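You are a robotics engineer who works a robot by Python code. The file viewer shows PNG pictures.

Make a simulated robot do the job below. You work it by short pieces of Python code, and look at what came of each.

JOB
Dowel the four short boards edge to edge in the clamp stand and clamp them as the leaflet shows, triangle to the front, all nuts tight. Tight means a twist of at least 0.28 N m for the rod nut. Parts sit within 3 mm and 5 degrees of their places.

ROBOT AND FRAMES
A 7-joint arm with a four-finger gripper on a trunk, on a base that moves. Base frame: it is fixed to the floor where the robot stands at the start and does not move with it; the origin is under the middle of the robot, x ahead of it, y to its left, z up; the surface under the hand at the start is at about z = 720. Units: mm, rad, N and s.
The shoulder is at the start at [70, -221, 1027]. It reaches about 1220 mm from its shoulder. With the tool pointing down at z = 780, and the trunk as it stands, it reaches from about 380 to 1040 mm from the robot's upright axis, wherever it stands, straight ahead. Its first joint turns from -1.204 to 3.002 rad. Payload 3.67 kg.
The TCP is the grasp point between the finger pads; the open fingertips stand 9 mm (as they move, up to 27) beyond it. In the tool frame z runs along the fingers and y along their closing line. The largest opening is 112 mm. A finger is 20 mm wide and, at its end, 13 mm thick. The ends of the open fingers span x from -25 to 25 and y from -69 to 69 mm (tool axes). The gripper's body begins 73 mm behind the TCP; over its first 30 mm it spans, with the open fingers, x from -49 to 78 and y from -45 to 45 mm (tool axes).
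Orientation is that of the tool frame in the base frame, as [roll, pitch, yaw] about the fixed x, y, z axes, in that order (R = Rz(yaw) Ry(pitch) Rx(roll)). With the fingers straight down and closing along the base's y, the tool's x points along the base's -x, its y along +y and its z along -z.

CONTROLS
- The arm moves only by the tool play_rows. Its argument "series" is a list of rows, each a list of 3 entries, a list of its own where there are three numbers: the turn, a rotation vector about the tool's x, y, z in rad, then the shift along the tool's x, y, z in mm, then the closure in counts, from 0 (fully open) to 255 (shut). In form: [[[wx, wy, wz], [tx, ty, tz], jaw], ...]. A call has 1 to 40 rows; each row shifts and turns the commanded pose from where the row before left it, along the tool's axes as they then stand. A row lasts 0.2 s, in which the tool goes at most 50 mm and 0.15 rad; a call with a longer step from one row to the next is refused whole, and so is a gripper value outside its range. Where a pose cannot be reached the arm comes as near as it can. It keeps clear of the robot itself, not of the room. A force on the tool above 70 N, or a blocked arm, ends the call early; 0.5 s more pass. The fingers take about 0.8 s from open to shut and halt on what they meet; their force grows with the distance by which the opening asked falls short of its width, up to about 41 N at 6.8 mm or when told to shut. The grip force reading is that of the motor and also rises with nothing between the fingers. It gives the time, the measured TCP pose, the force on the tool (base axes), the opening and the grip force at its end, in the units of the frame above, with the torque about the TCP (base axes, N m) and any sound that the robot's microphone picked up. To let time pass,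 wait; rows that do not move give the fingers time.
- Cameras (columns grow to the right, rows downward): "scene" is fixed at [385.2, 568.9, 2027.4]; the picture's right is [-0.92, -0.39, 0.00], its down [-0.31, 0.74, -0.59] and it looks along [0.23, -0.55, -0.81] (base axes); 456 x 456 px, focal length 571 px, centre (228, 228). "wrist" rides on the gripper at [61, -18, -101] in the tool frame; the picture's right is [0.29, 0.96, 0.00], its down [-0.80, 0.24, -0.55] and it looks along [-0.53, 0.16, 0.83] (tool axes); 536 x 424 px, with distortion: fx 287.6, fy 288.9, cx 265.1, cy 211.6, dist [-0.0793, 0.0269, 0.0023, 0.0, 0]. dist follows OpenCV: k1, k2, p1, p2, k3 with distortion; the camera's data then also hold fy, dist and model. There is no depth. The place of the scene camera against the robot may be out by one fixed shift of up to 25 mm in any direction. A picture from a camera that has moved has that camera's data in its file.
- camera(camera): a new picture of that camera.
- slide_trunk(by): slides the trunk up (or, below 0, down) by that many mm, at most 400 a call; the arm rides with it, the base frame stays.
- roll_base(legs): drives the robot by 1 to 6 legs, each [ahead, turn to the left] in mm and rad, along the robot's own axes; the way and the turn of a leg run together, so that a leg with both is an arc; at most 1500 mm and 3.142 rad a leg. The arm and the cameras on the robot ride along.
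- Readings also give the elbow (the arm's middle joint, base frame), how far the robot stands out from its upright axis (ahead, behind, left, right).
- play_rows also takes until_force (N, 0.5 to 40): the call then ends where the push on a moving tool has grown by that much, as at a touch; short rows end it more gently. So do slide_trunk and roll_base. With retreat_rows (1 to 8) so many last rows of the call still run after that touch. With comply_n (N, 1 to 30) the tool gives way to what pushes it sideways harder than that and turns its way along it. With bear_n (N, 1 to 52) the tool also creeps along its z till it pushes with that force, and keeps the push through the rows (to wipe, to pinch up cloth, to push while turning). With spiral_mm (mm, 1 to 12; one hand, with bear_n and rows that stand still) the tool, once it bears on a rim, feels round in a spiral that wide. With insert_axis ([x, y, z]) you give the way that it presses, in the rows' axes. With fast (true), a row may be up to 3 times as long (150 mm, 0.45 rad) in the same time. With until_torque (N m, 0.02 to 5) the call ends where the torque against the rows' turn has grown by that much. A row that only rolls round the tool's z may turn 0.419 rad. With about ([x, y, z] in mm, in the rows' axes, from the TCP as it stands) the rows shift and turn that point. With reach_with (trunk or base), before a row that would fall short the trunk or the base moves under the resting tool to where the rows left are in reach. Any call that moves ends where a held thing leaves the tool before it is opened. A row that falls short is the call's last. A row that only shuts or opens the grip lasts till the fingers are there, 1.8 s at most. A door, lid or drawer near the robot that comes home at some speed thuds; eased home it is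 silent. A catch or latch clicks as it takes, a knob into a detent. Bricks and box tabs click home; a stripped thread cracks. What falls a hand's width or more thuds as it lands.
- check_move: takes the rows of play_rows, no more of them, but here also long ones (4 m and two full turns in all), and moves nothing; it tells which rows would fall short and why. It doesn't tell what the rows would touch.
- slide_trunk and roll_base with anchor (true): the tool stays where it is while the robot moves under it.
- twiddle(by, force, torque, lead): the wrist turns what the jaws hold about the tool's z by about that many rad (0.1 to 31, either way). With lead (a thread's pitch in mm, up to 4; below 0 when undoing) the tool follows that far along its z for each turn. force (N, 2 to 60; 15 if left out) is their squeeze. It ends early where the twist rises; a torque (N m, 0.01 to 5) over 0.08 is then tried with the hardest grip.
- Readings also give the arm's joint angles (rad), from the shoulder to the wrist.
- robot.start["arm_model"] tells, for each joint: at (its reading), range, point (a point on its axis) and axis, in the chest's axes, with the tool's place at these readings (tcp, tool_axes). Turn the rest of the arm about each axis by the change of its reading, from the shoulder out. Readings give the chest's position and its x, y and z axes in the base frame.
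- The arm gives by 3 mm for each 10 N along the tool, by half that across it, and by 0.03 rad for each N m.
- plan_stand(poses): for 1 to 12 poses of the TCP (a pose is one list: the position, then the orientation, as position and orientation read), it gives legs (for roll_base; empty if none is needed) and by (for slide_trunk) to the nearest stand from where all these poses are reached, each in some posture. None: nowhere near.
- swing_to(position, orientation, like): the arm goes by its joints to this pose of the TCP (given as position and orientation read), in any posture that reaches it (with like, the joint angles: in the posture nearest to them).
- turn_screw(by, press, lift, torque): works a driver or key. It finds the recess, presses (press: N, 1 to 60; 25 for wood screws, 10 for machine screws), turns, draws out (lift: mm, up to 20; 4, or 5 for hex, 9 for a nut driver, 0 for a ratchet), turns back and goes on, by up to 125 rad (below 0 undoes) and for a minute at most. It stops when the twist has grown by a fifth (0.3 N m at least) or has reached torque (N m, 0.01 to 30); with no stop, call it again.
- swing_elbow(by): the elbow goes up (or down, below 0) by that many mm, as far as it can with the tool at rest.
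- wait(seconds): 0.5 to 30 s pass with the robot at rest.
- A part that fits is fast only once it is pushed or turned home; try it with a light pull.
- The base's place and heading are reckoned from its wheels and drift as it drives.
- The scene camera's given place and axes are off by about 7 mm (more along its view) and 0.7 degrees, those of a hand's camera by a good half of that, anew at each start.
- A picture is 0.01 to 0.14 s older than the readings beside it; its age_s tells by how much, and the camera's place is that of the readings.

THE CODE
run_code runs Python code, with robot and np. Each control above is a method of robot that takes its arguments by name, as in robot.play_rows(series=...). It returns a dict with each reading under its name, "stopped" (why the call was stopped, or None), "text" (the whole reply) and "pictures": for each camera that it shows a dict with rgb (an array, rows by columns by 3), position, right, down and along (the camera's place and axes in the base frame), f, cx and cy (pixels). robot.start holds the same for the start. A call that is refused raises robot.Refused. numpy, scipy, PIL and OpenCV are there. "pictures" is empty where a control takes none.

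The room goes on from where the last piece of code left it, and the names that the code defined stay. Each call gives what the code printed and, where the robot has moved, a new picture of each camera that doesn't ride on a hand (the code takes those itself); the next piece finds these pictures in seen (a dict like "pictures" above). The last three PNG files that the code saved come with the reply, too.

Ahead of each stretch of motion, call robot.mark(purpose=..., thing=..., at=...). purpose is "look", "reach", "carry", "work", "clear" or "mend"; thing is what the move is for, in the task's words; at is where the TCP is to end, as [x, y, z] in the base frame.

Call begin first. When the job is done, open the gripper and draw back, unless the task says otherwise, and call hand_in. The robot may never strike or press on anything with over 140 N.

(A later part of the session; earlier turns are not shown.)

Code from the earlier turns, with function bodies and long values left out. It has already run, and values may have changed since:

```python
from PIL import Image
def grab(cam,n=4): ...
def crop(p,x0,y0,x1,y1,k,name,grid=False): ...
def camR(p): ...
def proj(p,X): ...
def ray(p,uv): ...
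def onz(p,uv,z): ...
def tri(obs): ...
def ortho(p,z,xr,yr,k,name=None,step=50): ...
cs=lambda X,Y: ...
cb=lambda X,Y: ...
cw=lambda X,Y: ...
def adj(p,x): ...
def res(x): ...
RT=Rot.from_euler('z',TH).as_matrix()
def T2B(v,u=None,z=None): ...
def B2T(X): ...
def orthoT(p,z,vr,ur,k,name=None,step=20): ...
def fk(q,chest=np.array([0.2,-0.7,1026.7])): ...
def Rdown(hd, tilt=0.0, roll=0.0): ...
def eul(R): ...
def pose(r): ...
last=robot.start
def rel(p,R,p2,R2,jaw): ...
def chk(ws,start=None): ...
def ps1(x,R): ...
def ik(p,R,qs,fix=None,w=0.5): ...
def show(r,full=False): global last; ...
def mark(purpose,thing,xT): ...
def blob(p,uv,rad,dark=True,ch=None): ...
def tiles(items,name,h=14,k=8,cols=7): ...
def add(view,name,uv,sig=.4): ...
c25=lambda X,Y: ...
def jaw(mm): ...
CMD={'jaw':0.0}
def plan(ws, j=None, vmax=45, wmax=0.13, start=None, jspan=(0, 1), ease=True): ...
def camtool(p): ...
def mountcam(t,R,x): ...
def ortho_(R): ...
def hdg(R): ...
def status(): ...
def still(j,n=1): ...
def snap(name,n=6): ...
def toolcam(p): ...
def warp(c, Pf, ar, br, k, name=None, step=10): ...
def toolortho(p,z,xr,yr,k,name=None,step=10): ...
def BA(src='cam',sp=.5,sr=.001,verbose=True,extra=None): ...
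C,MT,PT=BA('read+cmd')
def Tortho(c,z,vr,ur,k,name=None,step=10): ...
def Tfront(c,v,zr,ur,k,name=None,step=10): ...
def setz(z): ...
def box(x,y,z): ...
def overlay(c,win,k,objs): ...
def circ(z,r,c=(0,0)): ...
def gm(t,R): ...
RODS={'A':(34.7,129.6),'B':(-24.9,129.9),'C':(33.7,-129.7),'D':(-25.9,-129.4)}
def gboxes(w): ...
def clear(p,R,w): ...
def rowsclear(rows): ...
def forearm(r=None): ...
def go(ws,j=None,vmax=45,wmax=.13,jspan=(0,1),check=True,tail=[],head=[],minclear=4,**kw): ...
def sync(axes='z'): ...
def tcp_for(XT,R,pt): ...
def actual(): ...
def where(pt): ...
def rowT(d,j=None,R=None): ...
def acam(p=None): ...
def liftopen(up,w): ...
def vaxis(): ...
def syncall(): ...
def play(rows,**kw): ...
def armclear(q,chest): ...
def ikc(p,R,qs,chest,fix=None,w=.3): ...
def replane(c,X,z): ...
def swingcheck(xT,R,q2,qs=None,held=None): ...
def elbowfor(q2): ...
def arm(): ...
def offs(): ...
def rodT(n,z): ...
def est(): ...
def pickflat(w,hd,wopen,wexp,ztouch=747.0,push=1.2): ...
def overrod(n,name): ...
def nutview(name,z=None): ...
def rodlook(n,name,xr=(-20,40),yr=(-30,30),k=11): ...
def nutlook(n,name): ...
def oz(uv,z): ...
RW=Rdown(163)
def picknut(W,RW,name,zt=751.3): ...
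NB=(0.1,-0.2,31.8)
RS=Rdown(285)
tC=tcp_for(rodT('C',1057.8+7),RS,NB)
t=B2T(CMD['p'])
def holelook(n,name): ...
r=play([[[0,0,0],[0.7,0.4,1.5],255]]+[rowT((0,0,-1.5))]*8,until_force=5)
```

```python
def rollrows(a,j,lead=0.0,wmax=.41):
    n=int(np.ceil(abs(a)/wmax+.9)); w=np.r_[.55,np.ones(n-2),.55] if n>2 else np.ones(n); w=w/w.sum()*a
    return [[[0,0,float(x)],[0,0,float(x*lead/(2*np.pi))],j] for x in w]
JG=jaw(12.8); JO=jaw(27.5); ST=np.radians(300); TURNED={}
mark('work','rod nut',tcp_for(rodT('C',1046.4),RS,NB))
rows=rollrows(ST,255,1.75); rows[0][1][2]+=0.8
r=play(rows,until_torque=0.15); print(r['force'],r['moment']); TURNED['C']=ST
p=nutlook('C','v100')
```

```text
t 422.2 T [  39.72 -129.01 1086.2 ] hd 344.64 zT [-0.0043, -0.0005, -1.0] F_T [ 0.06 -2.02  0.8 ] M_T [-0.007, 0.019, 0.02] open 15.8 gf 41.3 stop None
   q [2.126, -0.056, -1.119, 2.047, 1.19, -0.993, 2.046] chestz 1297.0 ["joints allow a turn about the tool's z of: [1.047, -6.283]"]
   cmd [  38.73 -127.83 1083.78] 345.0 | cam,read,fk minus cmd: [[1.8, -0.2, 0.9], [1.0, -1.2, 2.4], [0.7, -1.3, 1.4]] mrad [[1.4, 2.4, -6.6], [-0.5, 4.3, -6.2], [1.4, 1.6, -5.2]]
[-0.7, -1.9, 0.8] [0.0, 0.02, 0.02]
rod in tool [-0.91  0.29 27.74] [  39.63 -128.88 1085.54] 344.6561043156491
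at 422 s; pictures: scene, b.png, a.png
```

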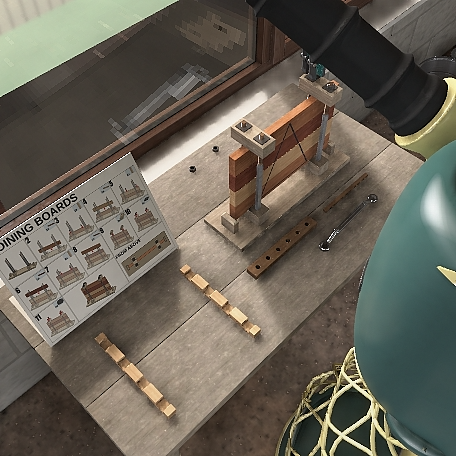

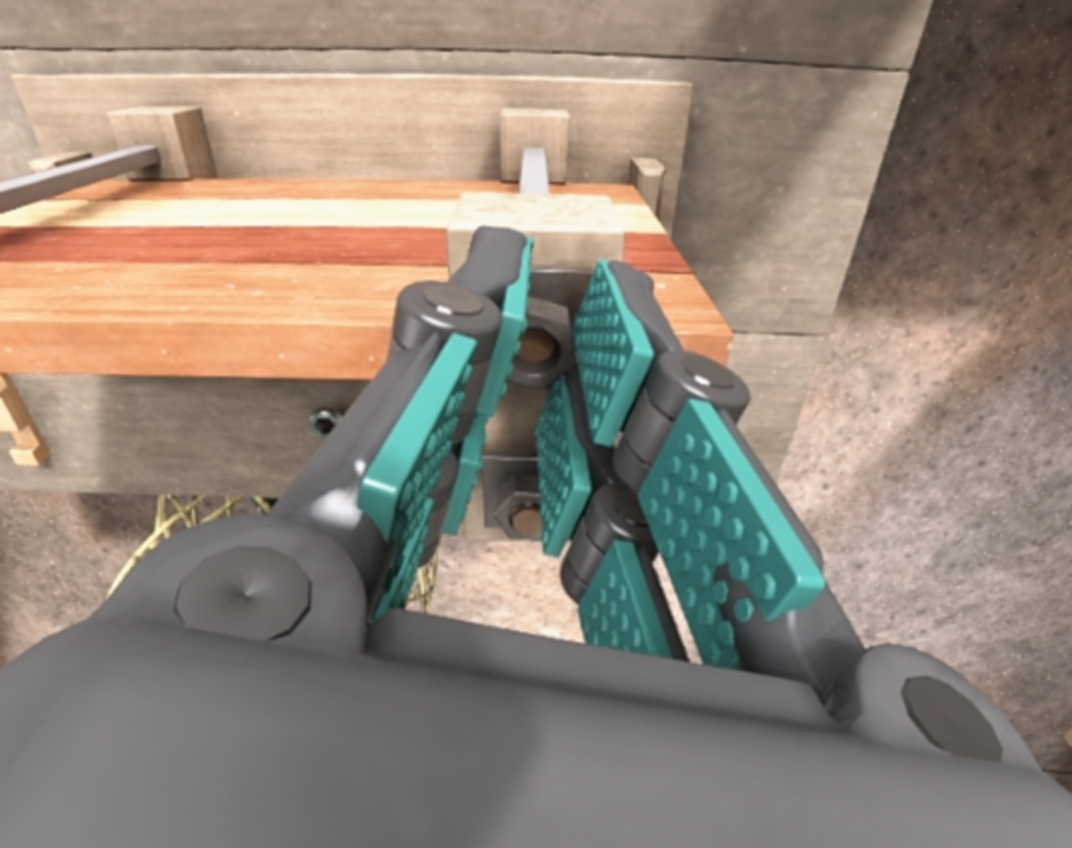

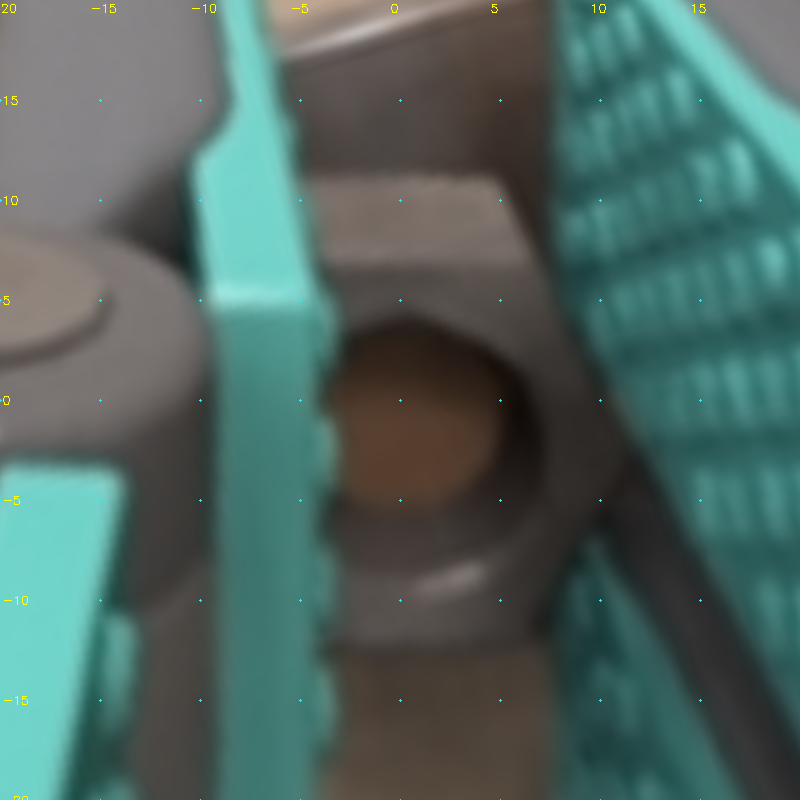

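```python
def stroke(n,a,back=None,dz=0.0,lim=0.12,corr=(0,0)):
    back=a if back is None else back
    rows=still(JO)+rollrows(-back,JO)
    rows[-2][1]=[0,0,dz]
    play(rows+[[[0,0,0],[corr[0],corr[1],0],JG]] if any(corr) else rows+still(JG))
    if not 14.5<last['opening']<19.6: raise RuntimeError('odd opening')
    r=play(rollrows(a,JG,1.75),until_torque=lim); print('   twist',r['moment'][2],'force',r['force'])
    if r['stopped']: return r
    TURNED[n]+=a; return r
for i in range(3):
    r=stroke('C',ST)
    if r['stopped']: break
p=nutlook('C','v101'); print(TURNED)
```

```text
t 426.5 T [  38.53 -129.28 1084.8 ] hd 284.77 zT [-0.0032, -0.006, -1.0] F_T [0.54 0.   0.5 ] M_T [-0.033, -0.024, -0.03] open 15.8 gf 15.3 stop None
   q [2.862, 0.59, -0.604, 2.051, -0.56, -0.576, -1.74] chestz 1296.9 ["joints allow a turn about the tool's z of: [6.283, -1.396]"]
   cmd [  38.73 -127.83 1083.78] 285.0 | cam,read,fk minus cmd: [[0.7, -0.3, 0.7], [-0.2, -1.4, 1.0], [-1.0, -2.0, 1.1]] mrad [[-5.7, 2.1, -5.4], [-6.0, 3.2, -4.0], [-5.7, 1.9, -2.9]]
t 429.8 T [  38.74 -128.98 1084.3 ] hd 344.47 zT [-0.0027, 0.0014, -1.0] F_T [-0.94 -2.75  1.5 ] M_T [-0.039, 0.07, 0.0] open 15.8 gf 15.2 stop None
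   q [2.11, -0.061, -1.127, 2.047, 1.204, -1.007, 2.04] chestz 1297.5 ["joints allow a turn about the tool's z of: [1.047, -6.283]"]
   cmd [  38.73 -127.83 1082.32] 345.0 | cam,read,fk minus cmd: [[1.3, -0.3, -0.4], [0.0, -1.1, 2.0], [-0.2, -0.2, 0.9]] mrad [[-0.8, 4.9, -8.9], [1.4, 2.7, -9.2], [3.0, 3.6, -6.9]]
   twist 0.0 force [-1.9, -2.2, 1.5]
t 434.1 T [  39.18 -128.48 1083.5 ] hd 285.06 zT [-0.0078, -0.0042, -1.0] F_T [-1.57 -2.79  2.4 ] M_T [-0.032, -0.002, -0.01] open 16.5 gf 15.3 stop None
   q [2.852, 0.586, -0.604, 2.046, -0.538, -0.578, -1.761] chestz 1297.1 ["joints allow a turn about the tool's z of: [6.283, -1.396]"]
   cmd [  38.73 -127.83 1082.32] 285.0 | cam,read,fk minus cmd: [[0.9, -0.4, 0.5], [0.5, -0.6, 1.2], [-0.3, -0.3, 1.7]] mrad [[-2.6, 7.6, -3.5], [-4.2, 7.8, 1.0], [-3.0, 8.0, -0.7]]
t 437.3 T [  39.13 -129.15 1082.1 ] hd 344.64 zT [-0.0014, -0.0013, -1.0] F_T [-0.18 -2.23 -0.3 ] M_T [-0.065, 0.028, 0.0] open 15.6 gf 14.9 stop None
   q [2.11, -0.065, -1.129, 2.049, 1.206, -1.004, 2.039] chestz 1295.6 ["joints allow a turn about the tool's z of: [1.047, -6.283]"]
   cmd [  38.73 -127.83 1080.86] 345.0 | cam,read,fk minus cmd: [[1.3, 0.0, 0.8], [0.4, -1.3, 1.2], [0.1, -0.0, 1.7]] mrad [[-2.8, 1.7, -9.7], [-1.3, 1.4, -6.2], [-2.5, 1.0, -6.1]]
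   twist 0.0 force [-1.0, -2.0, -0.3]
t 441.4 T [  39.13 -129.15 1081.8 ] hd 284.94 zT [0.0014, -0.0038, -1.0] F_T [ 2.25 -5.02  0.6 ] M_T [-0.121, -0.049, 0.04] open 16.3 gf 13.5 stop None
   q [2.841, 0.572, -0.613, 2.053, -0.51, -0.555, -1.787] chestz 1297.2 ["joints allow a turn about the tool's z of: [6.283, -1.396]"]
   cmd [  38.73 -127.83 1080.86] 285.0 | cam,read,fk minus cmd: [[0.9, -1.0, 0.0], [0.4, -1.3, 0.9], [-1.2, -1.9, 0.9]] mrad [[-3.5, -0.6, -2.3], [-3.8, -1.4, -1.0], [-4.2, 1.5, 0.2]]
t 444.7 T [  39.31 -128.53 1080.7 ] hd 344.59 zT [-0.0015, -0.0054, -1.0] F_T [-0.44 -2.66  1.2 ] M_T [0.013, -0.006, 0.03] open 15.9 gf 15.6 stop None
   q [2.105, -0.066, -1.129, 2.049, 1.211, -1.004, 2.037] chestz 1296.3 ["joints allow a turn about the tool's z of: [1.047, -6.283]"]
   cmd [  38.73 -127.83 1079.4 ] 345.0 | cam,read,fk minus cmd: [[1.6, 1.1, -0.6], [0.6, -0.7, 1.3], [-0.6, -1.0, 1.9]] mrad [[-5.5, 3.2, -9.1], [-5.4, 1.5, -7.2], [-3.9, 1.4, -5.8]]
   twist 0.03 force [-1.4, -2.3, 1.2]
rod in tool [-0.23  0.65 22.63] [  39.04 -128.22 1080.42] 344.5766650726563
{'C': np.float64(20.943951023931955)}
at 445 s; pictures: scene, b.png, a.png
```

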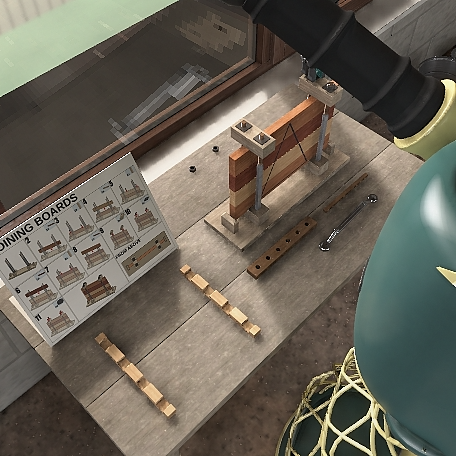

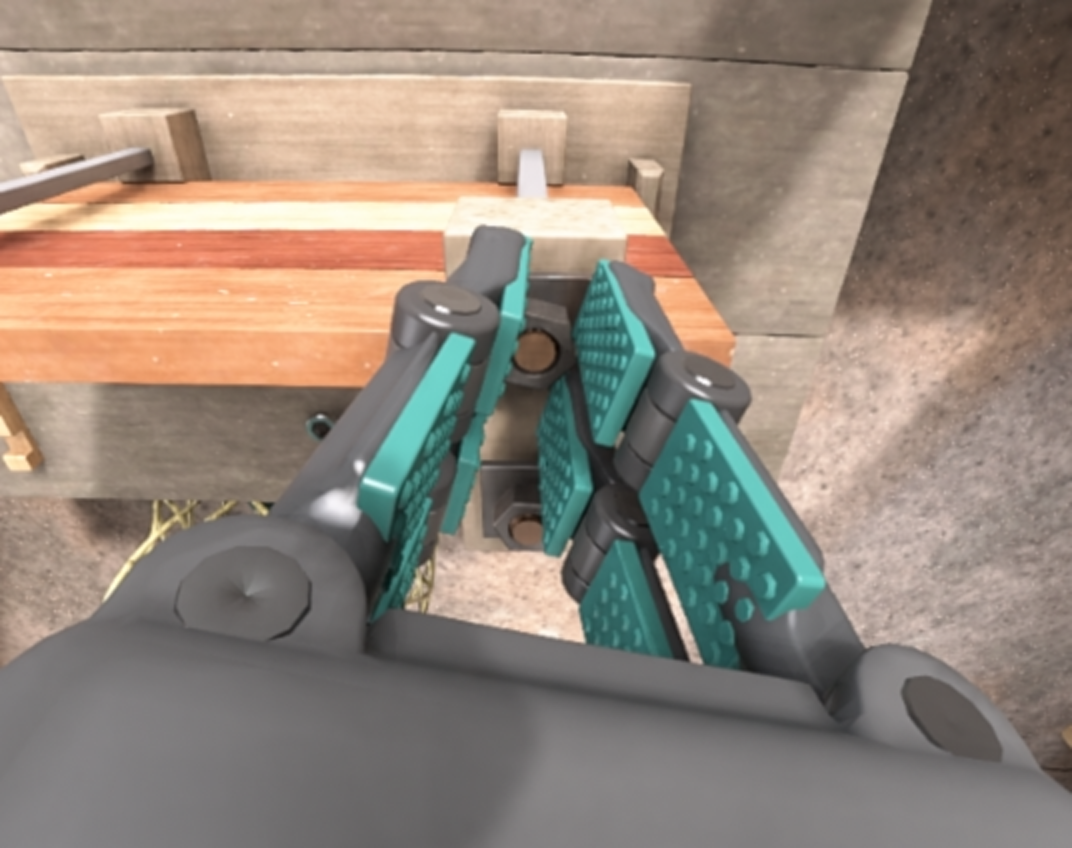

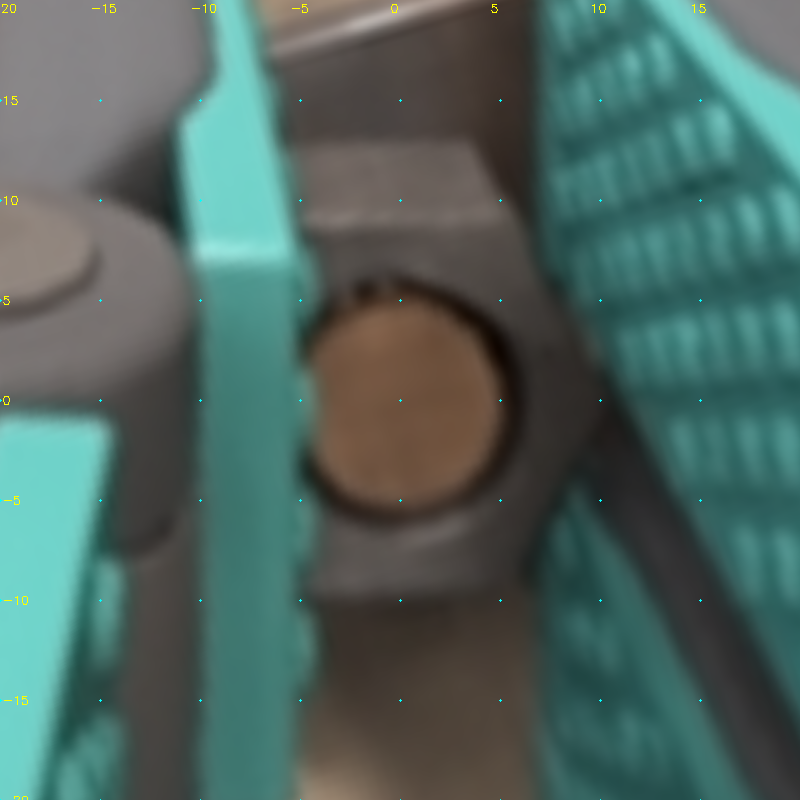

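```python
d=(Rdown(285).T@RT@np.array([0,-.5,0]))
r=stroke('C',np.radians(240),back=ST,corr=(d[0],d[1]))
r=robot.twiddle(by=5.5,lead=1.75,force=15,torque=0.4); show(r); print(r['text']); syncall(); CMD['jaw']=jaw(r['opening'])
p=nutlook('C','v102')
g=(255*(p['rgb']/255.)**.7).astype(np.uint8); cam=dict(mountcam(*p['act'],MT),rgb=g)
Tortho(cam,1046.4,(-50,68),(-158,-100),9,'c.png',5);
```

```text
t 449.0 T [  39.26 -128.66 1080.3 ] hd 284.88 zT [-0.003, 0.0013, -1.0] F_T [ 1.32  0.75 -0.5 ] M_T [-0.048, -0.041, -0.02] open 15.9 gf 16.1 stop None
   q [2.831, 0.565, -0.618, 2.049, -0.475, -0.548, -1.817] chestz 1296.4 ["joints allow a turn about the tool's z of: [6.283, -1.396]"]
   cmd [  38.73 -128.33 1079.4 ] 285.0 | cam,read,fk minus cmd: [[1.5, 0.5, 1.1], [0.5, -0.3, 0.9], [0.1, -0.9, 0.8]] mrad [[1.7, 2.4, -3.4], [1.3, 3.0, -2.0], [0.3, 0.2, -2.1]]
t 451.9 T [  39.   -128.55 1079.8 ] hd 44.63 zT [-0.0011, -0.0017, -1.0] F_T [-1.85 -1.29  0.4 ] M_T [-0.098, -0.05, -0.01] open 15.9 gf 15.4 stop None
   q [2.232, 0.007, -1.021, 2.049, 1.082, -0.859, 1.068] chestz 1295.9 ["joints allow a turn about the tool's z of: [2.094, -5.585]"]
   cmd [  38.73 -128.33 1078.23] 45.0 | cam,read,fk minus cmd: [[0.8, -0.2, 0.3], [0.3, -0.2, 1.6], [0.2, -0.1, 0.2]] mrad [[-0.9, 1.6, -8.5], [-1.7, 1.1, -6.4], [-2.1, 2.3, -6.4]]
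   twist -0.01 force [-2.2, -0.5, 0.4]
t 499.0 T [  38.85 -130.34 1076.8 ] hd 90.7 zT [0.0007, -0.007, -1.0] F_T [-0.26  0.65  0.  ] M_T [-0.006, -0.013, -0.02] open 25.1 gf 0.1 stop it turns too hard, or the strokes slip, at about 0.33 N m
   q [2.531, 0.244, -0.791, 2.051, 0.527, -0.55, 0.698] chestz 1295.9 ['mean force: [0.26, -0.1, -0.4]', 'fingers rolled: 4.904', 'strokes: 8', 'stopped: it turns too hard, or the strokes slip, at about 0.33 N m']
time: 499.0
position: [667.7, -636.7, 1076.8]
orientation: [3.141, 0.007, 1.199]
force: [0.0, 0.7, 0.0]
mean force: [0.26, -0.1, -0.4]
moment: [-0.01, -0.01, -0.02]
opening: 25.1
grip_force: 0.1
joint angles: [2.531, 0.244, -0.791, 2.051, 0.527, -0.55, 0.698]
elbow: [564.7, -372.7, 1690.0]
trunk travel left (down, up): [-745.0, 95.0]
robot x, y, heading: [187.4, -1.7, -0.004]
stands out: [542.0, 280.0, 300.0, 699.0]
chest position: [186.5, -1.6, 1295.9]
chest axes: [[1.0, -0.001, -0.0001], [0.001, 1.0, 0.0004], [0.0001, -0.0004, 1.0]]
fingers rolled: 4.904
strokes: 8
stopped: it turns too hard, or the strokes slip, at about 0.33 N m
rod in tool [ 0.77  0.05 19.4 ] [  38.54 -129.54 1077.21] 90.66318375556911
at 499 s; pictures: scene, b.png, a.png, c.png
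```

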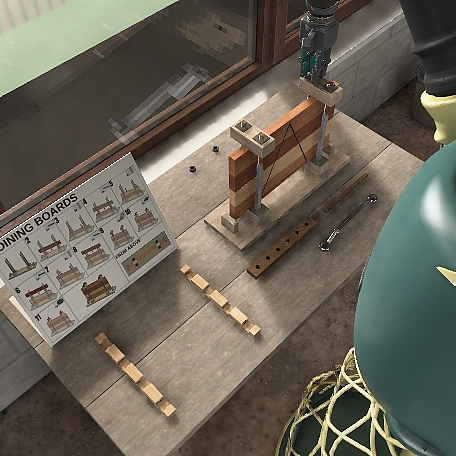

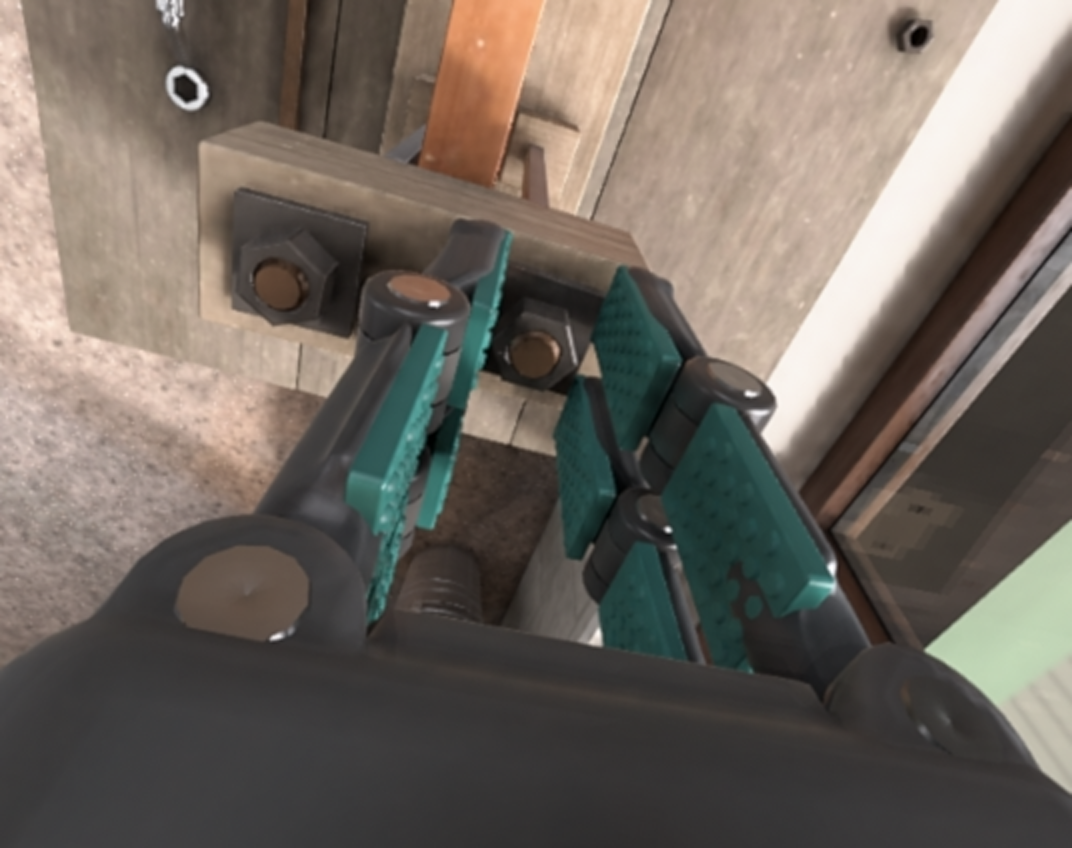

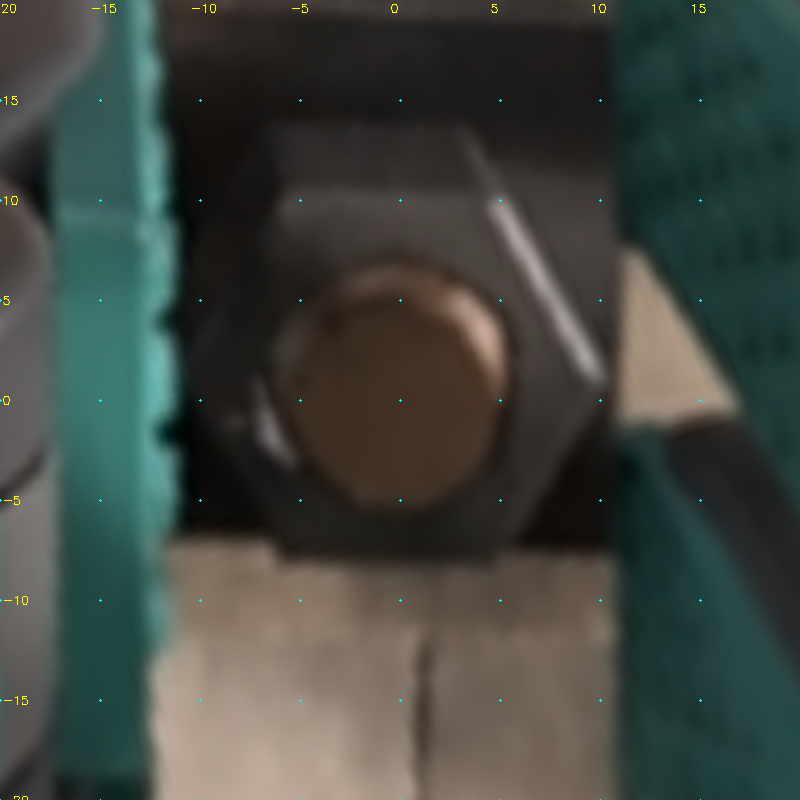

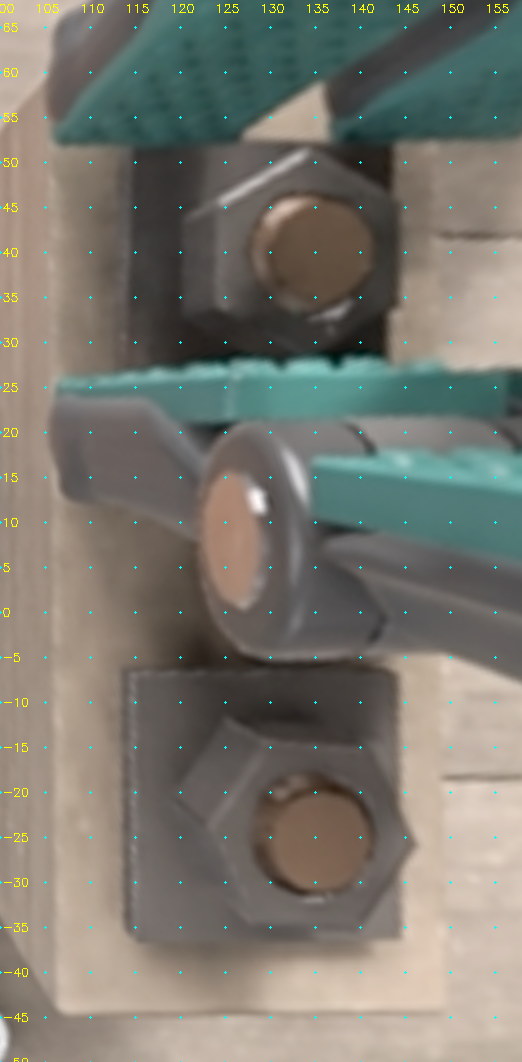

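```python
r=play([[[0,0,0],[0.3,-0.3,0],jaw(20)]]+still(255)); m0=r['moment'][2]; print('M0',r['moment'],r['force'])
h0=hdg(actual()[1])
for i in range(6):
    r=play([[[0,0,.03],[0,0,0],255]]*2)
    print('   >>> turned',round(.06*(i+1),2),'actual',round(np.radians(h0-hdg(actual()[1])),3),'Mz',r['moment'][2],'open',r['opening'])
    if abs(r['moment'][2])>0.38: break
p=nutlook('C','v103'); print(r['text'])
```

```text
t 500.0 T [  39.14 -128.38 1077.2 ] hd 90.81 zT [0.0007, -0.005, -1.0] F_T [-0.97  0.26  0.2 ] M_T [0.026, -0.011, -0.05] open 16.2 gf 41.0 stop None
   q [2.531, 0.244, -0.791, 2.051, 0.527, -0.55, 0.698] chestz 1296.3 ["joints allow a turn about the tool's z of: [2.793, -4.887]"]
   cmd [  38.24 -129.24 1077.21] 90.66 | cam,read,fk minus cmd: [[0.4, 0.3, -0.0], [0.9, 0.9, -0.0], [1.8, 0.3, -0.2]] mrad [[0.9, 0.4, -1.9], [2.1, 0.2, 2.6], [0.6, 0.4, 0.9]]
M0 [0.02, -0.02, -0.05] [-0.8, 0.6, 0.2]
t 500.7 T [  39.24 -128.35 1077.2 ] hd 87.72 zT [0.0004, -0.005, -1.0] F_T [-0.31 -1.64  0.  ] M_T [0.026, -0.011, 0.26] open 16.2 gf 41.1 stop None
   q [2.522, 0.236, -0.796, 2.051, 0.548, -0.557, 0.733] chestz 1296.3 ["joints allow a turn about the tool's z of: [2.793, -4.887]"]
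   cmd [  38.24 -129.24 1077.21] 87.23 | cam,read,fk minus cmd: [[0.3, 2.4, -0.6], [1.0, 0.9, -0.0], [1.4, 0.2, -0.7]] mrad [[2.2, 1.9, 7.3], [2.1, 0.6, 8.6], [1.0, 2.5, 8.5]]
   >>> turned 0.06 actual 0.052 Mz 0.26 open 16.2
t 501.4 T [  39.2  -128.25 1077.2 ] hd 84.34 zT [-0.0031, -0.0047, -1.0] F_T [-0.83 -2.49  0.  ] M_T [-0.072, -0.008, 0.26] open 16.2 gf 40.4 stop None
   q [2.513, 0.229, -0.801, 2.051, 0.571, -0.564, 0.773] chestz 1296.3 ["joints allow a turn about the tool's z of: [2.793, -4.887]"]
   cmd [  38.24 -129.24 1077.21] 83.79 | cam,read,fk minus cmd: [[1.7, 1.9, -0.2], [1.0, 1.0, -0.0], [1.2, 0.7, -1.4]] mrad [[0.8, 3.1, 7.4], [2.4, 4.0, 9.6], [2.4, 3.7, 9.3]]
   >>> turned 0.12 actual 0.112 Mz 0.26 open 16.2
t 502.1 T [  39.2  -128.25 1077.2 ] hd 80.73 zT [-0.0002, -0.005, -1.0] F_T [ 1.79 -1.22 -0.1 ] M_T [0.006, -0.041, 0.21] open 16.2 gf 40.9 stop None
   q [2.505, 0.22, -0.808, 2.051, 0.595, -0.571, 0.813] chestz 1296.4 ["joints allow a turn about the tool's z of: [2.618, -5.061]"]
   cmd [  38.24 -129.24 1077.21] 80.35 | cam,read,fk minus cmd: [[1.1, 0.7, -1.5], [1.0, 1.0, -0.0], [1.7, 0.9, -0.6]] mrad [[1.7, 3.7, 6.8], [2.1, 1.2, 6.6], [1.6, 2.5, 9.1]]
   >>> turned 0.18 actual 0.173 Mz 0.21 open 16.2
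t 503.0 T [  39.24 -128.35 1077.2 ] hd 77.23 zT [-0.0027, -0.0045, -1.0] F_T [ 0.99 -0.57  0.3 ] M_T [-0.026, 0.011, 0.17] open 16.2 gf 40.8 stop None
   q [2.496, 0.211, -0.815, 2.051, 0.618, -0.579, 0.857] chestz 1296.3 ["joints allow a turn about the tool's z of: [2.618, -5.061]"]
   cmd [  38.24 -129.24 1077.21] 76.91 | cam,read,fk minus cmd: [[1.1, 2.2, -1.0], [1.0, 0.9, -0.0], [1.5, 0.5, -0.4]] mrad [[0.9, 3.9, 2.4], [2.6, 3.6, 5.6], [1.2, 2.9, 5.6]]
   >>> turned 0.24 actual 0.236 Mz 0.17 open 16.2
t 503.7 T [  39.16 -128.16 1077.1 ] hd 73.85 zT [0.0007, -0.0106, -0.9999] F_T [-1.57 -2.79  0.9 ] M_T [-0.096, -0.028, 0.13] open 16.2 gf 40.7 stop None
   q [2.485, 0.201, -0.82, 2.053, 0.642, -0.581, 0.897] chestz 1296.3 ["joints allow a turn about the tool's z of: [2.618, -5.061]"]
   cmd [  38.24 -129.24 1077.21] 73.47 | cam,read,fk minus cmd: [[0.9, 2.1, -1.6], [0.9, 1.1, -0.1], [1.2, 0.7, -1.3]] mrad [[-4.4, -0.3, 4.0], [-3.5, 0.3, 6.6], [-3.4, 2.1, 6.7]]
   >>> turned 0.3 actual 0.295 Mz 0.13 open 16.2
t 504.3 T [  39.16 -128.16 1077.1 ] hd 70.59 zT [-0.0009, -0.0103, -0.9999] F_T [-1.37 -2.49  0.7 ] M_T [-0.019, 0.046, 0.22] open 16.2 gf 40.3 stop None
   q [2.477, 0.192, -0.827, 2.053, 0.663, -0.59, 0.939] chestz 1296.4 ["joints allow a turn about the tool's z of: [2.443, -5.236]"]
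   cmd [  38.24 -129.24 1077.21] 70.04 | cam,read,fk minus cmd: [[1.7, 1.8, -1.5], [0.9, 1.1, -0.1], [1.3, 0.9, -0.4]] mrad [[-4.4, 2.6, 4.2], [-3.2, 1.9, 9.6], [-3.3, 2.1, 7.7]]
   >>> turned 0.36 actual 0.353 Mz 0.22 open 16.2
rod in tool [-0.72 -0.4  18.92] [  39.24 -128.16 1076.71] 70.44657528988256
time: 504.3
position: [668.8, -634.8, 1077.1]
orientation: [3.139, 0.01, 0.848]
force: [-2.2, -1.8, 0.7]
moment: [0.0, 0.05, 0.22]
opening: 16.2
grip_force: 40.3
joint angles: [2.477, 0.192, -0.827, 2.053, 0.663, -0.59, 0.939]
elbow: [586.8, -349.3, 1679.4]
joints allow a turn about the tool's z of: [2.443, -5.236]
trunk travel left (down, up): [-745.0, 95.0]
robot x, y, heading: [187.4, -1.7, -0.004]
stands out: [538.0, 280.0, 300.0, 695.0]
chest position: [187.4, -2.6, 1296.4]
chest axes: [[1.0, -0.001, 0.0], [0.001, 1.0, 0.0008], [0.0, -0.0008, 1.0]]
at 504 s; pictures: scene, b.png, a.png
```

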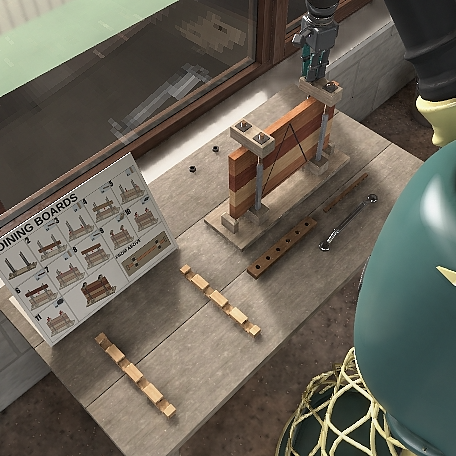

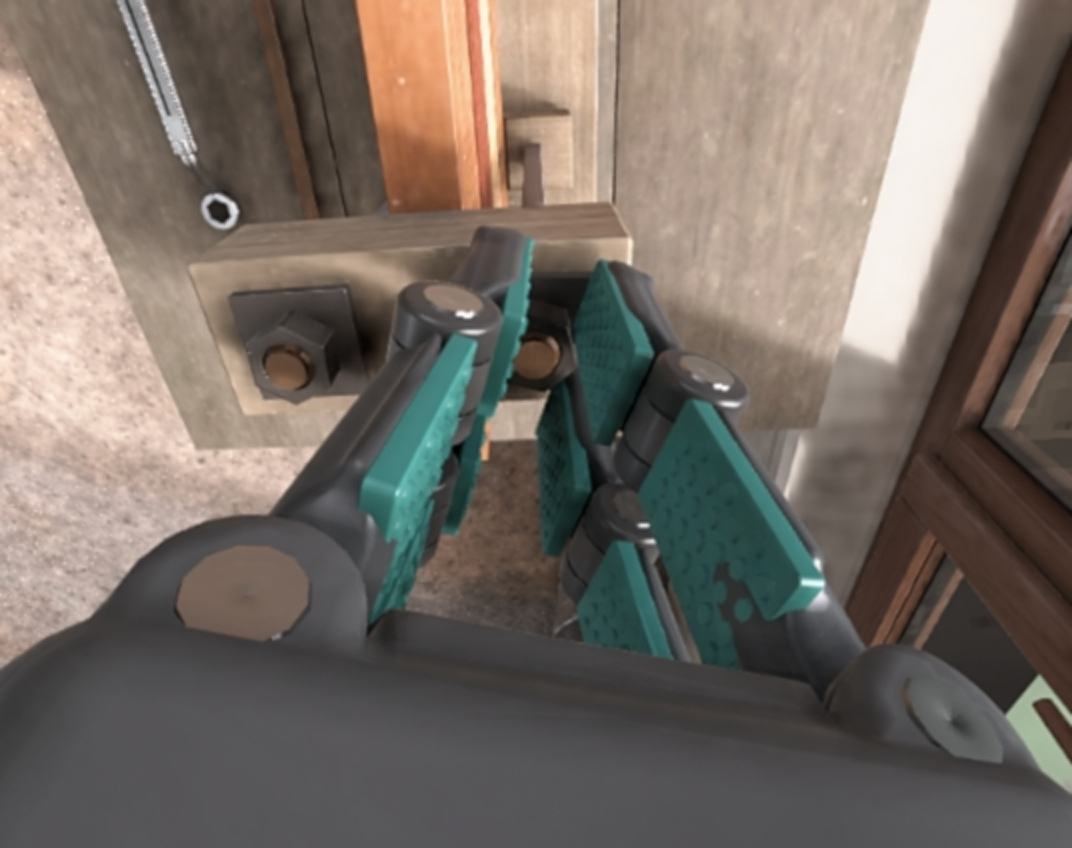

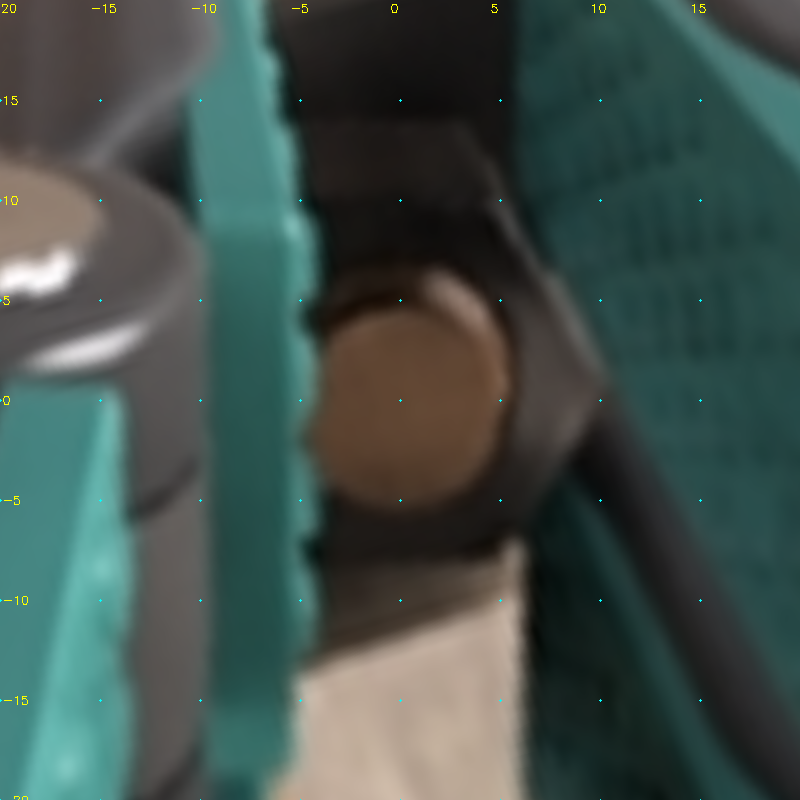

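```python
c_=robot.camera(camera='wrist'); print([k for k in c_ if k!='pictures'], c_['text'][:300])
h0=hdg(actual()[1])
r=play([[[0,0,.07],[0,0,.07*1.75/6.283],255]]*26,until_torque=0.22)
print(r['text']); print('turned',np.radians((h0-hdg(actual()[1]))%360))
p=nutlook('C','v104')
```

```text
['stopped', 'text', 'taken'] taken
t 508.4 T [  39.07 -128.2  1077.2 ] hd 21.03 zT [0.001, -0.011, -0.9999] F_T [ 1.06 -1.83 -0.2 ] M_T [0.071, -0.015, 0.02] open 16.8 gf 40.6 stop stopped in row 13: the torque grew by the amount asked; the commanded pose is now the measured one
   q [2.344, 0.082, -0.929, 2.054, 0.935, -0.723, 1.583] chestz 1296.3 ["joints allow a turn about the tool's z of: [1.571, -6.109]", 'stopped in row 13: the torque grew by the amount asked; the commanded pose is now the measured one']
   cmd [  38.24 -129.24 1076.7 ] 325.76 | cam,read,fk minus cmd: [[-0.2, 2.0, -1.0], [0.8, 1.0, 0.5], [1.5, 0.7, 0.2]] mrad [[-4.1, 7.4, 961.7], [-4.5, 8.6, 964.6], [-3.4, 6.9, 965.9]]
time: 508.4
position: [668.7, -634.8, 1077.2]
orientation: [3.131, 0.003, -0.017]
force: [0.3, -2.1, -0.2]
moment: [0.06, -0.04, 0.02]
opening: 16.8
grip_force: 40.6
joint angles: [2.344, 0.082, -0.929, 2.054, 0.935, -0.723, 1.583]
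elbow: [642.5, -293.0, 1640.5]
joints allow a turn about the tool's z of: [1.571, -6.109]
trunk travel left (down, up): [-745.0, 95.0]
robot x, y, heading: [187.4, -1.7, -0.004]
stands out: [570.0, 280.0, 300.0, 687.0]
chest position: [187.7, -2.5, 1296.3]
chest axes: [[1.0, -0.001, -0.0003], [0.001, 1.0, 0.0007], [0.0003, -0.0007, 1.0]]
stopped in row 13: the torque grew by the amount asked; the commanded pose is now the measured one
turned 0.8630745653722267
rod in tool [-0.36  0.47 18.98] [  38.73 -128.14 1076.78] 20.996045288966098
at 508 s; pictures: scene, b.png, a.png
```

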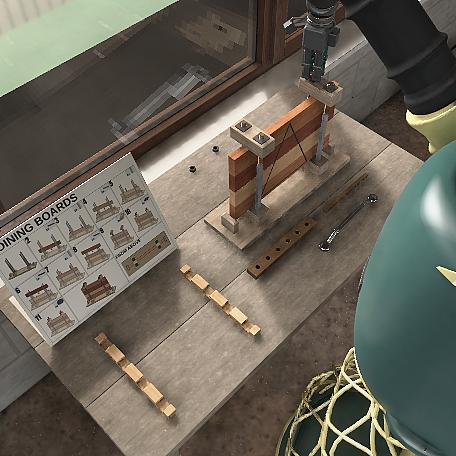

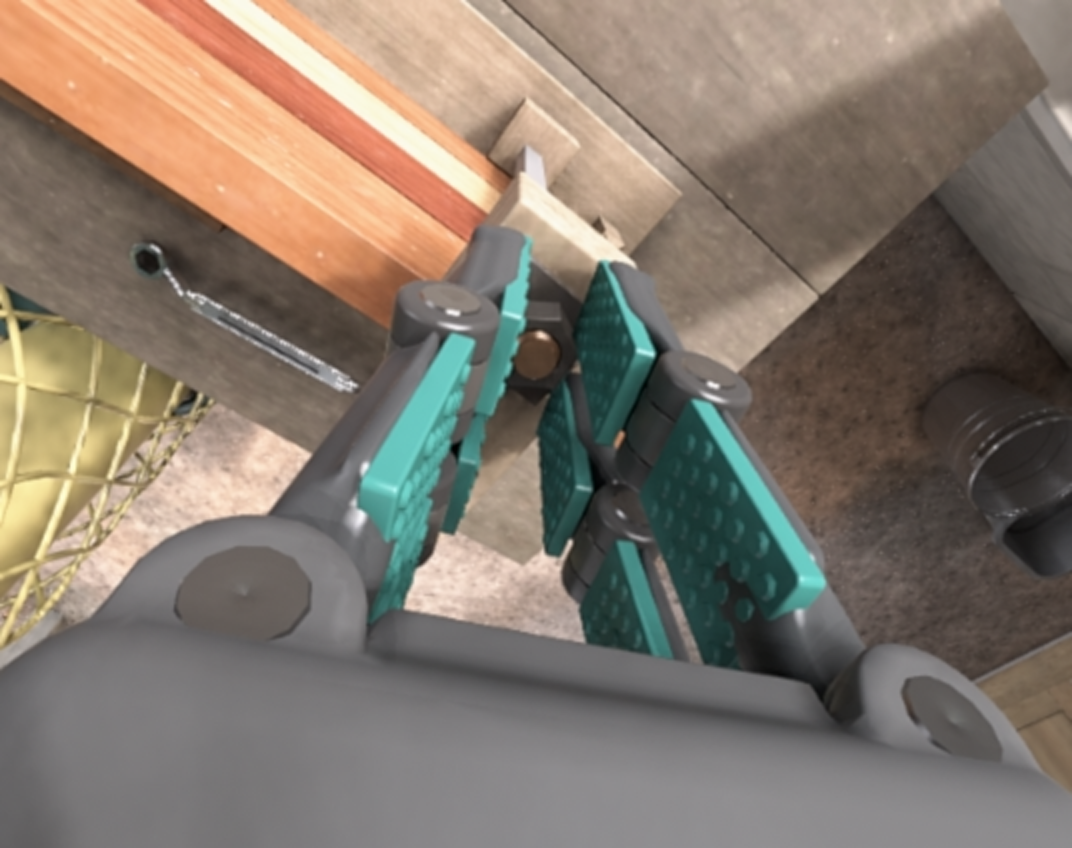

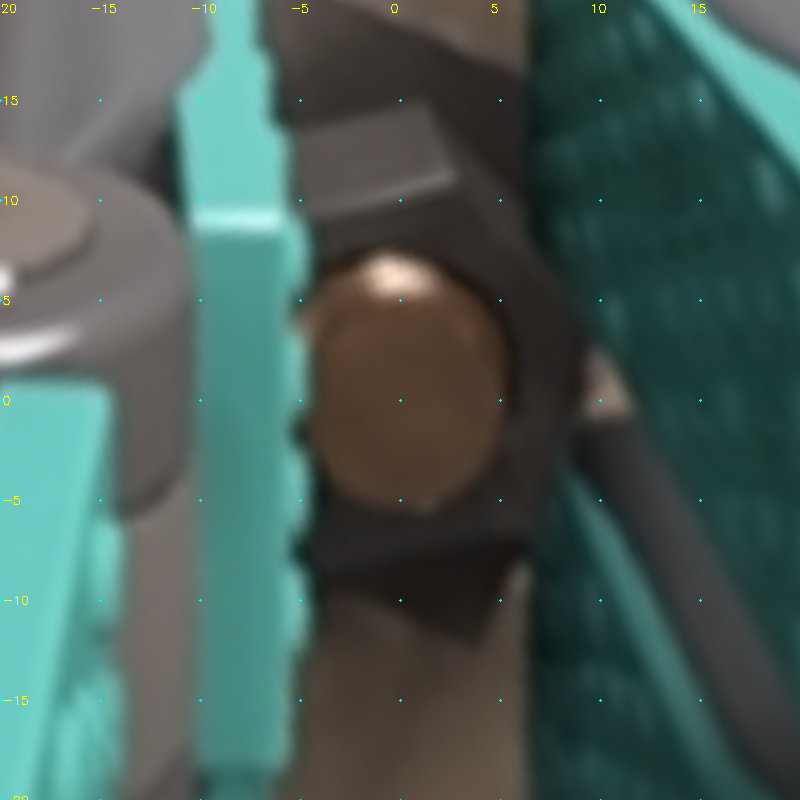

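```python
syncall(); CMD['jaw']=255.
def hop(n0,n1,hd,z=1077.6,turn=None):
    t=B2T(CMD['p']); h0=hdg(CMD['R']); dh=(hd-h0)%360 if turn is None else turn
    R0=Rdown(h0); head=[rel(CMD['p'],CMD['R'],CMD['p'],R0,jaw(29))]
    a,b=np.array(RODS[n0]),np.array(RODS[n1]); P=np.array([[t[0],t[1],t[2]],[t[0],t[1],1094],[*(a+(b-a)*.2),1098],[*(a+(b-a)*.8),1098],[b[0],b[1],1094],[b[0],b[1],z]])
    s=np.r_[0,np.cumsum(np.linalg.norm(np.diff(P,axis=0),axis=1))]; n=max(int(np.ceil(abs(np.radians(dh))/.36))+3,8,int(np.ceil(s[-1]/38))+4)
    f=np.linspace(0,1,n+1); ss=s[-1]*(f-np.sin(2*np.pi*f)/(2*np.pi)*.55)
    hh=h0+dh*np.clip((ss-4)/(s[-1]-12),0,1); hh=h0+dh*np.clip((f-.08)/.8,0,1)
    rows=[]; p0,Rp=CMD['p'],R0
    for i in range(1,n+1):
        p1=T2B([np.interp(ss[i],s,P[:,k]) for k in range(3)]); R1=Rdown(hh[i]); w=rel(p0,Rp,p1,R1,jaw(29)); w[0]=[0,0,w[0][2]]; rows.append(w); p0,Rp=p1,R1
    print('max roll',max(abs(w[0][2]) for w in rows),'rows',len(rows))
    return play(head+rows)
mark('reach','rod nut',(RODS['D'][0],RODS['D'][1],1077.6))
r=hop('C','D',178.4)
p=nutlook('D','v105')
```

```text
max roll 0.31218378015540743 rows 11
Traceback (most recent call last):
  File "code153", line 15, in <module>
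    r=hop('C','D',178.4)
  File "code153", line 13, in hop
    return play(head+rows)
  File "code72", line 4, in play
    r=_play(rows,**kw)
  File "code15", line 17, in play
    r=robot.play_rows(series=rows,**kw); CMD['jaw']=rows[-1][2]
Refused: row 3 steps farther than a row can; nothing moved
at 508 s; pictures: scene
```

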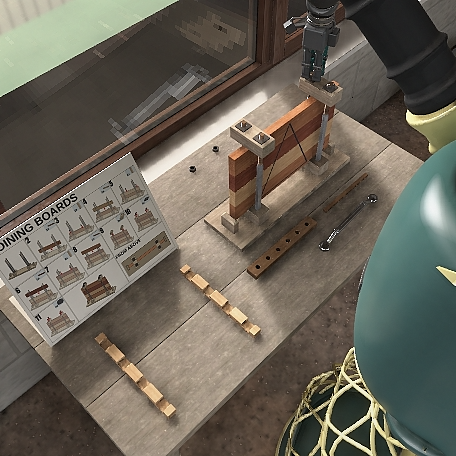

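```python
def hop(n0,n1,hd,z=1077.6,turn=None):
    t=B2T(CMD['p']); h0=hdg(CMD['R']); dh=(hd-h0)%360 if turn is None else turn
    R0=Rdown(h0); head=[rel(CMD['p'],CMD['R'],CMD['p'],R0,jaw(29))]
    a,b=np.array(RODS[n0]),np.array(RODS[n1]); P=np.array([[t[0],t[1],t[2]],[t[0],t[1],1094],[*(a+(b-a)*.15),1098],[*(a+(b-a)*.85),1098],[b[0],b[1],1094],[b[0],b[1],z]])
    s=np.r_[0,np.cumsum(np.linalg.norm(np.diff(P,axis=0),axis=1))]; n=max(int(np.ceil(abs(np.radians(dh))/.147))+1,8,int(np.ceil(s[-1]/30))+3)
    f=np.linspace(0,1,n+1); ss=s[-1]*(f-np.sin(2*np.pi*f)/(2*np.pi)*.4); hh=h0+dh*np.clip(f*n/(n-1),0,1)
    rows=[]; p0,Rp=CMD['p'],R0
    for i in range(1,n+1):
        p1=T2B([np.interp(ss[i],s,P[:,k]) for k in range(3)]); R1=Rdown(hh[i]); rows.append(rel(p0,Rp,p1,R1,jaw(29))); p0,Rp=p1,R1
    return play(head+rows)
r=hop('C','D',178.4)
p=nutlook('D','v105')
```

```text
t 513.0 T [ -23.28 -129.77 1078.1 ] hd 178.47 zT [-0.002, 0.0016, -1.0] F_T [ 0.39 -0.17  0.  ] M_T [-0.019, -0.007, 0.01] open 29.6 gf 0.0 stop None
   q [2.808, 0.442, -0.733, 2.182, -0.195, -0.429, -0.246] chestz 1296.4 ["joints allow a turn about the tool's z of: [4.538, -3.142]"]
   cmd [ -21.4 -128.8 1077.6] 178.4 | cam,read,fk minus cmd: [[-0.6, 0.1, 0.9], [-1.9, -1.0, 0.5], [-0.7, -0.3, 0.3]] mrad [[2.3, 2.7, 2.2], [1.6, 2.0, 1.3], [2.2, 3.2, 3.7]]
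rod in tool [-1.44  0.6  20.47] [ -22.8  -129.41 1078.28] 178.53742010662225
at 513 s; pictures: scene, b.png, a.png
```

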